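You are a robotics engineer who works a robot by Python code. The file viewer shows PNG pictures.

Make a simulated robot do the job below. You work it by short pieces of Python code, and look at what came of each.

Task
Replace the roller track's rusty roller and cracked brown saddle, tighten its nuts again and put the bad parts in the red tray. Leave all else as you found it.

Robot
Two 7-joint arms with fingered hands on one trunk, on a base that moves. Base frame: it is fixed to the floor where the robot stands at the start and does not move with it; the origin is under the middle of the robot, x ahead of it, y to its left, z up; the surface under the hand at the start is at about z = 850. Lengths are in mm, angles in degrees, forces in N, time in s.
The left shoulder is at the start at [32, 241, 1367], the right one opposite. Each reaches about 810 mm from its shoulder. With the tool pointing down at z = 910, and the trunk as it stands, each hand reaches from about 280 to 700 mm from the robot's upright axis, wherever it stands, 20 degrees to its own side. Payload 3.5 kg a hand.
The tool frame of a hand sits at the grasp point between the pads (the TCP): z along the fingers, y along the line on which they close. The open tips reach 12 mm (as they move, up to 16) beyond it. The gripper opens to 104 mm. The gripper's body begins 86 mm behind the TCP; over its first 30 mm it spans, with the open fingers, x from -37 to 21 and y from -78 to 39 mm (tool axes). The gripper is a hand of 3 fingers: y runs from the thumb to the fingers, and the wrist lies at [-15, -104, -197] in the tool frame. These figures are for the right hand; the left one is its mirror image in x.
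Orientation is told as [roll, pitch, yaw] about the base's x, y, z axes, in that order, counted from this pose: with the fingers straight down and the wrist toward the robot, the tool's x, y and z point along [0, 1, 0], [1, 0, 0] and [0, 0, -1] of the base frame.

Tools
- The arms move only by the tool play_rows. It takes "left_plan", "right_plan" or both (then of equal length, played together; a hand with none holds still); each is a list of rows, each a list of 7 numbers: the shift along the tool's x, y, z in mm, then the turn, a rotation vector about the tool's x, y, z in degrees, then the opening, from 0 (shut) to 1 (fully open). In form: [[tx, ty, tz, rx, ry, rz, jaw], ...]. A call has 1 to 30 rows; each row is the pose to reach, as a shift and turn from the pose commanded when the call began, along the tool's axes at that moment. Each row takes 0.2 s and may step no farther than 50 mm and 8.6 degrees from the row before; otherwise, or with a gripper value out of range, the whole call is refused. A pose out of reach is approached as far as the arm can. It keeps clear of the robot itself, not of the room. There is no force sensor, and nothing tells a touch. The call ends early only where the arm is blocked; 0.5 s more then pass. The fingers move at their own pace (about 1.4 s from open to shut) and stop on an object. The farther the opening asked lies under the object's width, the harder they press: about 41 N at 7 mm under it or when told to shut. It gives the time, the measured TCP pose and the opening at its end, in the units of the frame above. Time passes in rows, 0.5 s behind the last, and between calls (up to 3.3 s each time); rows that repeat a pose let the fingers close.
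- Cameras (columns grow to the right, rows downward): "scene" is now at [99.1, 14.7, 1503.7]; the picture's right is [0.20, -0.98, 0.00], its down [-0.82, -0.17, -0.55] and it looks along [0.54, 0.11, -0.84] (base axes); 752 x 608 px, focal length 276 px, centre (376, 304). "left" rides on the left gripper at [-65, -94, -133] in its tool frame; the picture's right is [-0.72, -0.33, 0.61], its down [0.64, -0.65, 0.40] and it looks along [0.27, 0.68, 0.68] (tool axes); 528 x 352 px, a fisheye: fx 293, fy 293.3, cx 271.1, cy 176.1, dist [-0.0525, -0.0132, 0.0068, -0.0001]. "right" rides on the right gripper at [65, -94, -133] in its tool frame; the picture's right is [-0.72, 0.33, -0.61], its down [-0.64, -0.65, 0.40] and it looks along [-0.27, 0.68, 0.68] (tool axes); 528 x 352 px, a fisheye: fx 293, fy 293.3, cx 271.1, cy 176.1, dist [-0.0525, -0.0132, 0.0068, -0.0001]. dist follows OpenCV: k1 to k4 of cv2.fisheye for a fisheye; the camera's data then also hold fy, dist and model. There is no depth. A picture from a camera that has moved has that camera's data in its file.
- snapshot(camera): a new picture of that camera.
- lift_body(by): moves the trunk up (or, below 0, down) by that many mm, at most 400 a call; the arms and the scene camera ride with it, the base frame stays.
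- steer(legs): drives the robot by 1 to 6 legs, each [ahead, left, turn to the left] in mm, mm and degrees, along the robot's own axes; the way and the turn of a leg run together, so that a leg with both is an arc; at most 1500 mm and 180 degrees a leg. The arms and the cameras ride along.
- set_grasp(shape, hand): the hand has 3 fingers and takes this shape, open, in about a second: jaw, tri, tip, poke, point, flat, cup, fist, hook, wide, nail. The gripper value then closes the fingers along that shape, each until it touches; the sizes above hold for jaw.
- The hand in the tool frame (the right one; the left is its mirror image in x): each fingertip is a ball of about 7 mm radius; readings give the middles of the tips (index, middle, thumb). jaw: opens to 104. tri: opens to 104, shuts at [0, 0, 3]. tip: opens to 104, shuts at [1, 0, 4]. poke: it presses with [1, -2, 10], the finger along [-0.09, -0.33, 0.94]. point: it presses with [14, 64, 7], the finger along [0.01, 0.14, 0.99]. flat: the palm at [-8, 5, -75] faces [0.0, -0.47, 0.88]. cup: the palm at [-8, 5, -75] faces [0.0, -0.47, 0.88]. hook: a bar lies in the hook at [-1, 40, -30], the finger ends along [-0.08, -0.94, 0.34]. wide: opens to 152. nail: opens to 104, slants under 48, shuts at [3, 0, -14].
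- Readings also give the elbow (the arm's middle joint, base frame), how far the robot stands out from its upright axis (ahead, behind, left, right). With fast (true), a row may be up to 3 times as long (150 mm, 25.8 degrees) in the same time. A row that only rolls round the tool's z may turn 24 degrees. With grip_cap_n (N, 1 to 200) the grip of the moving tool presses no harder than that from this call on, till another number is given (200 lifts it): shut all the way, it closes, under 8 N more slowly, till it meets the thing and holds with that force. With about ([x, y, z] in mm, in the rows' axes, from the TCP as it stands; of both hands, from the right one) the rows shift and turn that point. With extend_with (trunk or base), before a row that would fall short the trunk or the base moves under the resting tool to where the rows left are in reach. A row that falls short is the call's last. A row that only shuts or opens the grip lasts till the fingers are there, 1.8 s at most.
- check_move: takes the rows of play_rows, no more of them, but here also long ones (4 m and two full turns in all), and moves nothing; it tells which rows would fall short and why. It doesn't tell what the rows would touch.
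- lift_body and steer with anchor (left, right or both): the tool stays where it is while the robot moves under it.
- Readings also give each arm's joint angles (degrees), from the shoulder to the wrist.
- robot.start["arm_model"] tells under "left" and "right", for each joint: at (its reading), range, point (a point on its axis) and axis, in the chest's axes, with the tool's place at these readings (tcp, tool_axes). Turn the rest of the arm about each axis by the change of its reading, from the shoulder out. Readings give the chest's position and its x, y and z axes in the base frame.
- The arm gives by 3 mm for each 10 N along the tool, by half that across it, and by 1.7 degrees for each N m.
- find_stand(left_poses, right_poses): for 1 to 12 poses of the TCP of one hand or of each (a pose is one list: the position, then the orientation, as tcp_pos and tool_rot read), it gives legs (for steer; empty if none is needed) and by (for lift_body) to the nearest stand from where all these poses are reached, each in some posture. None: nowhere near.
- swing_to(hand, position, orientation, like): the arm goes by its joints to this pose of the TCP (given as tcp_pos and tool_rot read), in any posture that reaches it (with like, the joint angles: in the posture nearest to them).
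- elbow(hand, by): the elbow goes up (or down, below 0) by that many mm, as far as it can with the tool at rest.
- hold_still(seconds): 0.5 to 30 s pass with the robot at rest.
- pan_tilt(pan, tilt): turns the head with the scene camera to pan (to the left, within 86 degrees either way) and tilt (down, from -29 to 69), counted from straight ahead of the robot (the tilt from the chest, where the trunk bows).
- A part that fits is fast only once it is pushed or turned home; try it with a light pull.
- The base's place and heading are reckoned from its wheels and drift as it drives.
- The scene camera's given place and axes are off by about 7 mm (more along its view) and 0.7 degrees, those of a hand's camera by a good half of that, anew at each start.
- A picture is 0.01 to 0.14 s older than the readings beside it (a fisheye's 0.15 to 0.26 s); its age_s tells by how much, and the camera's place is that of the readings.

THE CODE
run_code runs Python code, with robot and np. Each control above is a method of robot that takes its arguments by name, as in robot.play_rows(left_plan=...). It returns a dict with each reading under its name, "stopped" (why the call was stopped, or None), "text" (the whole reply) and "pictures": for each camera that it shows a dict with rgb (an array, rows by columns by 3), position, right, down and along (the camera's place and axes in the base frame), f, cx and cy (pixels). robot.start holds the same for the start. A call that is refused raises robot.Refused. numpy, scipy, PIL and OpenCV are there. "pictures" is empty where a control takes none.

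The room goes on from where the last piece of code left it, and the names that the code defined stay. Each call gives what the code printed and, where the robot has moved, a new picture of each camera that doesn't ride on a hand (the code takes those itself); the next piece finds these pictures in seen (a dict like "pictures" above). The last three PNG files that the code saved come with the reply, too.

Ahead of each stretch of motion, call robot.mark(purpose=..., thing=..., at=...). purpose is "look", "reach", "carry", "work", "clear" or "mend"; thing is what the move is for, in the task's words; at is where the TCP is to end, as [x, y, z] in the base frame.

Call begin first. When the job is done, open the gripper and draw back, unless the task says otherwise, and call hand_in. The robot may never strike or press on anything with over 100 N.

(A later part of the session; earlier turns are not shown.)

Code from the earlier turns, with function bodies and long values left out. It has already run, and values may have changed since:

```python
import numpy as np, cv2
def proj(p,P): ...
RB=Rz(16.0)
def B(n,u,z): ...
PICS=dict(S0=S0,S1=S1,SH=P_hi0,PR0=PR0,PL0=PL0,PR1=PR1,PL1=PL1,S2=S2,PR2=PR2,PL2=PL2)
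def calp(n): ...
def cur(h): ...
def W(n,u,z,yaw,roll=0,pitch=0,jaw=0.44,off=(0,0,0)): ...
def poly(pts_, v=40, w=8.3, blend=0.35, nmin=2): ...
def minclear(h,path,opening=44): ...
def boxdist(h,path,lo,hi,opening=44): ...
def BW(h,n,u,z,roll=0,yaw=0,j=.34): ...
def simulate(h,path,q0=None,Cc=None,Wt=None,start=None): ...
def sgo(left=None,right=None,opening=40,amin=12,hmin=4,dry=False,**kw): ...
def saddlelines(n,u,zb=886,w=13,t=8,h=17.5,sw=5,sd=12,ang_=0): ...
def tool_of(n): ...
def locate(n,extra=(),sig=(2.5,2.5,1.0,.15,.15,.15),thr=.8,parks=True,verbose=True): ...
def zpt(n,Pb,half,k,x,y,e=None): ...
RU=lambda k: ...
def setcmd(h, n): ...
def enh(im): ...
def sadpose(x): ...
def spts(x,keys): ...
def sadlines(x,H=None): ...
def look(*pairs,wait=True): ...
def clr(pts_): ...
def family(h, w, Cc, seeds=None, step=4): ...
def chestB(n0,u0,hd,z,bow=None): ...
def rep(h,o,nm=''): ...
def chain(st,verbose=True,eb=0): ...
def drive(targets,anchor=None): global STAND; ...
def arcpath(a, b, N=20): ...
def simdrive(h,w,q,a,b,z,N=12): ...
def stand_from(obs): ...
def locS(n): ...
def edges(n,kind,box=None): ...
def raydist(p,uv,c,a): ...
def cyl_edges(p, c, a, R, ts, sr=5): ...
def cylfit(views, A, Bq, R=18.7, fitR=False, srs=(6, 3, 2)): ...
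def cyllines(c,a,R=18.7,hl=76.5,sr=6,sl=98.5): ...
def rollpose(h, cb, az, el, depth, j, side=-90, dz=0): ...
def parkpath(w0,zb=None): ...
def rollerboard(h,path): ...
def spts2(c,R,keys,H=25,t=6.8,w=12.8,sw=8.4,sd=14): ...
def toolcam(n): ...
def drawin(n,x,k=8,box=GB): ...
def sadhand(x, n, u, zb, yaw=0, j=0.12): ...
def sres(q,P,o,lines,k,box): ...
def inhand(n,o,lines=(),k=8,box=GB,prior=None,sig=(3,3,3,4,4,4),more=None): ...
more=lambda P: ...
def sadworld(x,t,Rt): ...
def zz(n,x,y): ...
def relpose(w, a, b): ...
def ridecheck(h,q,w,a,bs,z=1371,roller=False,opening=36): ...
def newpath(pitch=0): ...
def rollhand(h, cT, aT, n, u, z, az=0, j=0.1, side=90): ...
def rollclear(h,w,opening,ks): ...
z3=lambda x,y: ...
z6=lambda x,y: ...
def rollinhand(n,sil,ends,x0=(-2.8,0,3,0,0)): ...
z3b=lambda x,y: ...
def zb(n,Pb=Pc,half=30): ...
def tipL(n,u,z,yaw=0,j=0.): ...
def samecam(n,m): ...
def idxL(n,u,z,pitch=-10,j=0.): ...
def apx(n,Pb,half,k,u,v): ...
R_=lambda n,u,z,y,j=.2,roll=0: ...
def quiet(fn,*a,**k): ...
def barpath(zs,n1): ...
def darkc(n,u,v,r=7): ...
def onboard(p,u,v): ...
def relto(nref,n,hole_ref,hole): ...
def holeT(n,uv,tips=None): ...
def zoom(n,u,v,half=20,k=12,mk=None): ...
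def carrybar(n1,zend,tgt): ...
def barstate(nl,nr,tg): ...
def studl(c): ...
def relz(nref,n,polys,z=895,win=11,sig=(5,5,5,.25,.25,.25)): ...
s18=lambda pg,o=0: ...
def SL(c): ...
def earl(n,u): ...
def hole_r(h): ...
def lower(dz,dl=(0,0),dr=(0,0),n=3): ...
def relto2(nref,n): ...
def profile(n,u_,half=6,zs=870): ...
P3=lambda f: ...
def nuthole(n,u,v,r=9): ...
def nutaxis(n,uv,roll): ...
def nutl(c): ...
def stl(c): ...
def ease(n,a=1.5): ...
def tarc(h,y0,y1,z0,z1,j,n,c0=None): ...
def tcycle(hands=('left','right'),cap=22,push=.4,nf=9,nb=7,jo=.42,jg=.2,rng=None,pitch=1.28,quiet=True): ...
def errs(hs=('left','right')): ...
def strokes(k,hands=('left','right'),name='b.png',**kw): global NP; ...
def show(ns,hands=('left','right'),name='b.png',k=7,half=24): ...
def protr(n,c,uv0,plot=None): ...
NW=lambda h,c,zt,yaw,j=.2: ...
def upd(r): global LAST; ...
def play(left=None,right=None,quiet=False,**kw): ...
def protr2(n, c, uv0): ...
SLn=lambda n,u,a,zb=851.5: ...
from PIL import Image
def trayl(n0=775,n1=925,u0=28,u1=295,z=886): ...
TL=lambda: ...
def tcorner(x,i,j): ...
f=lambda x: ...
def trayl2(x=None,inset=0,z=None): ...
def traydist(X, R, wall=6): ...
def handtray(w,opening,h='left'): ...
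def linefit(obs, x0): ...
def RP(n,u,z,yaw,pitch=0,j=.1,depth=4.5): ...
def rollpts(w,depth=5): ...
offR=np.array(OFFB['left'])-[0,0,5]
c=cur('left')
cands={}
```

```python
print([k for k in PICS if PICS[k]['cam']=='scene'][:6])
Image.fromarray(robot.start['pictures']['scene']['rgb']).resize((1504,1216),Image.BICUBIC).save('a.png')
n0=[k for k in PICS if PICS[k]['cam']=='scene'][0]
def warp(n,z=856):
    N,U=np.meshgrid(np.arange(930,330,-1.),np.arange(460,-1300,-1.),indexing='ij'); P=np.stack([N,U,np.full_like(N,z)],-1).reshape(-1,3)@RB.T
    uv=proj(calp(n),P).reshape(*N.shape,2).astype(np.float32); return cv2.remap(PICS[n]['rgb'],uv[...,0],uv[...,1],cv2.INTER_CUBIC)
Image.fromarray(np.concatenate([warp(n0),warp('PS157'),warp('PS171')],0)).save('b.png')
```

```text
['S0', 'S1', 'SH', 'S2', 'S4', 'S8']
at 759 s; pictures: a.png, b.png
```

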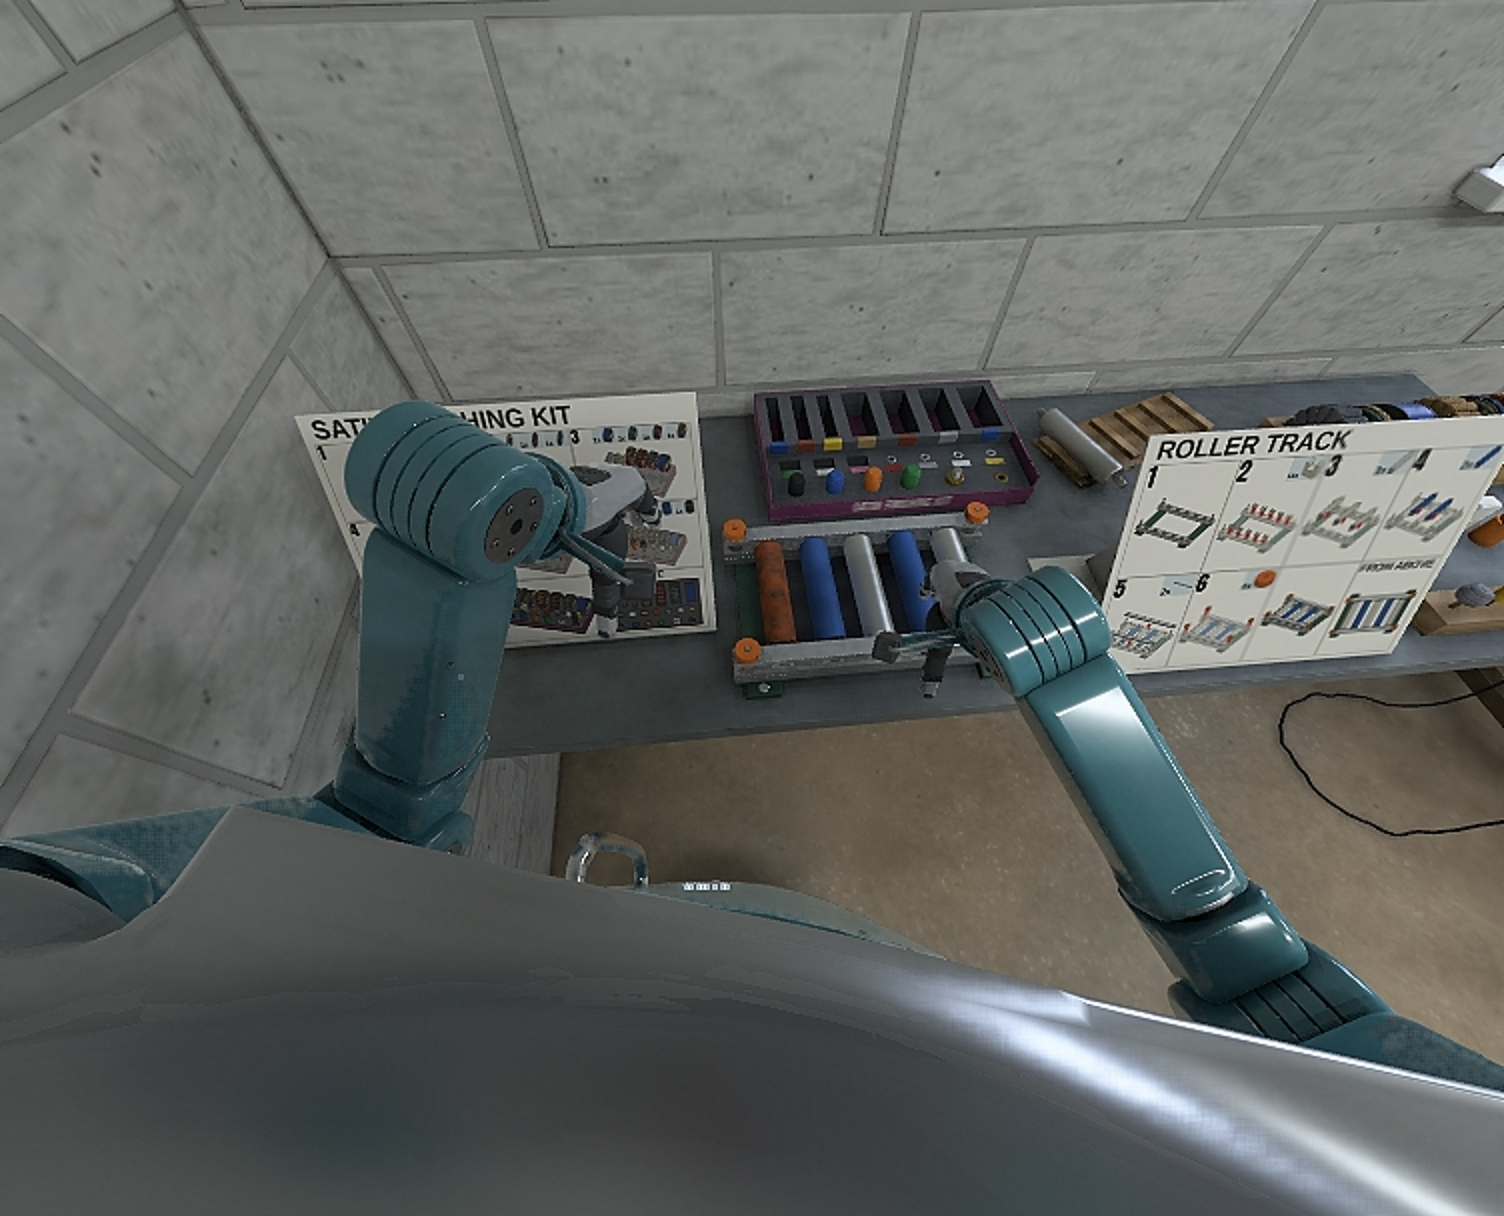

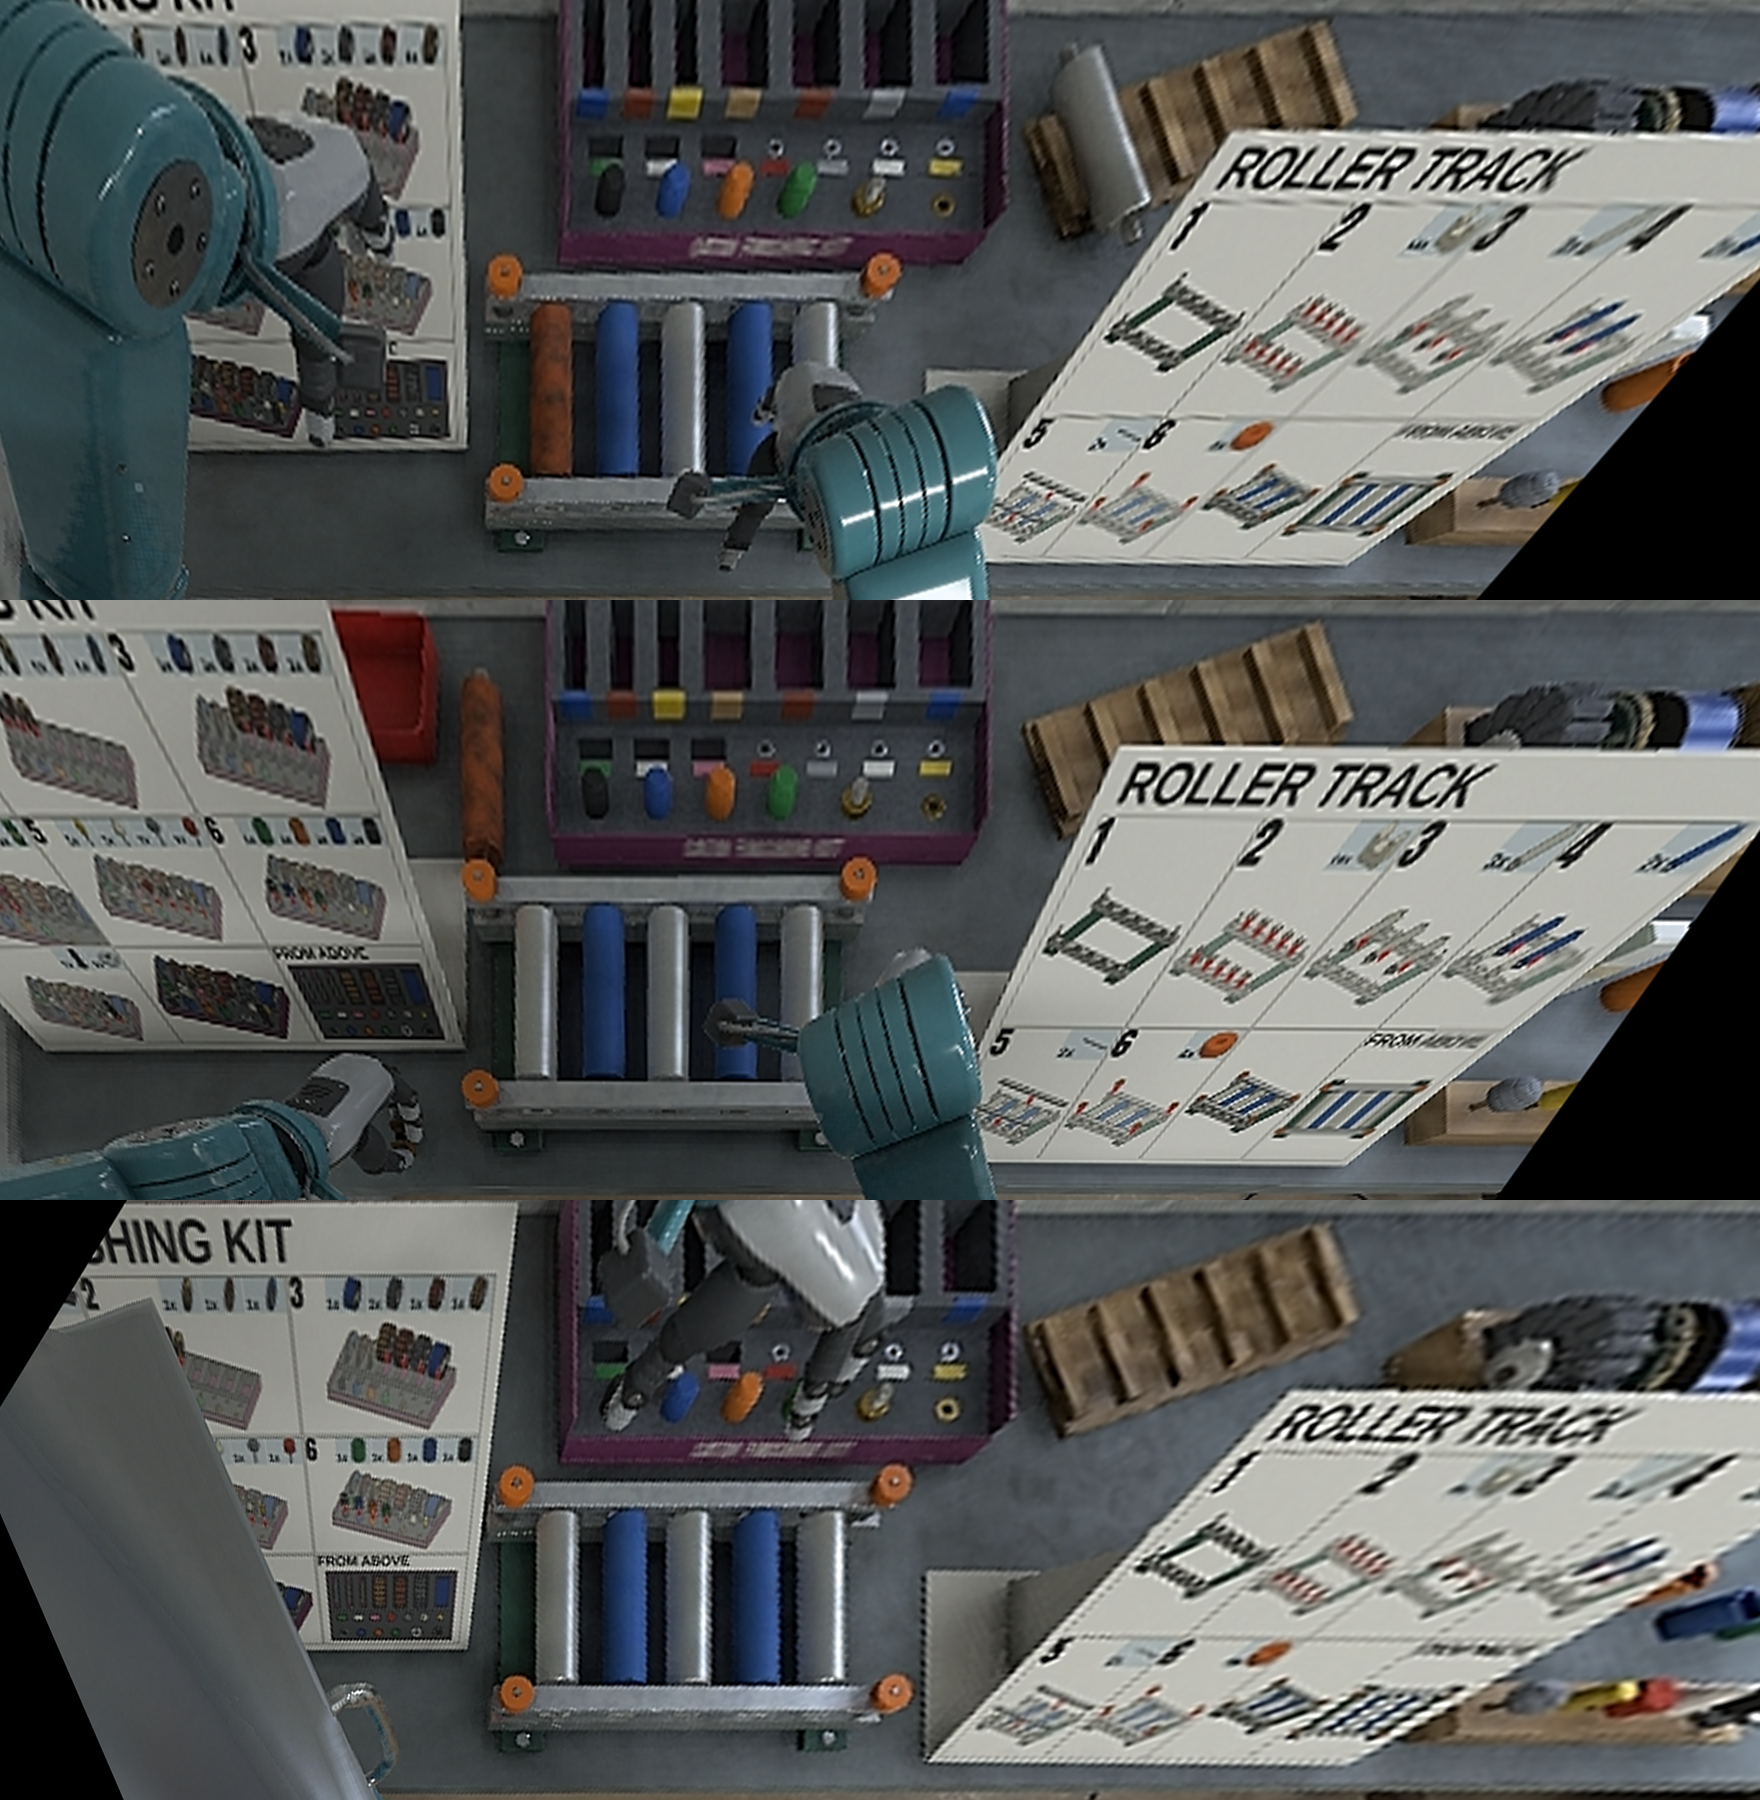

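Request:
hand_in()

```text
Handed in.
```

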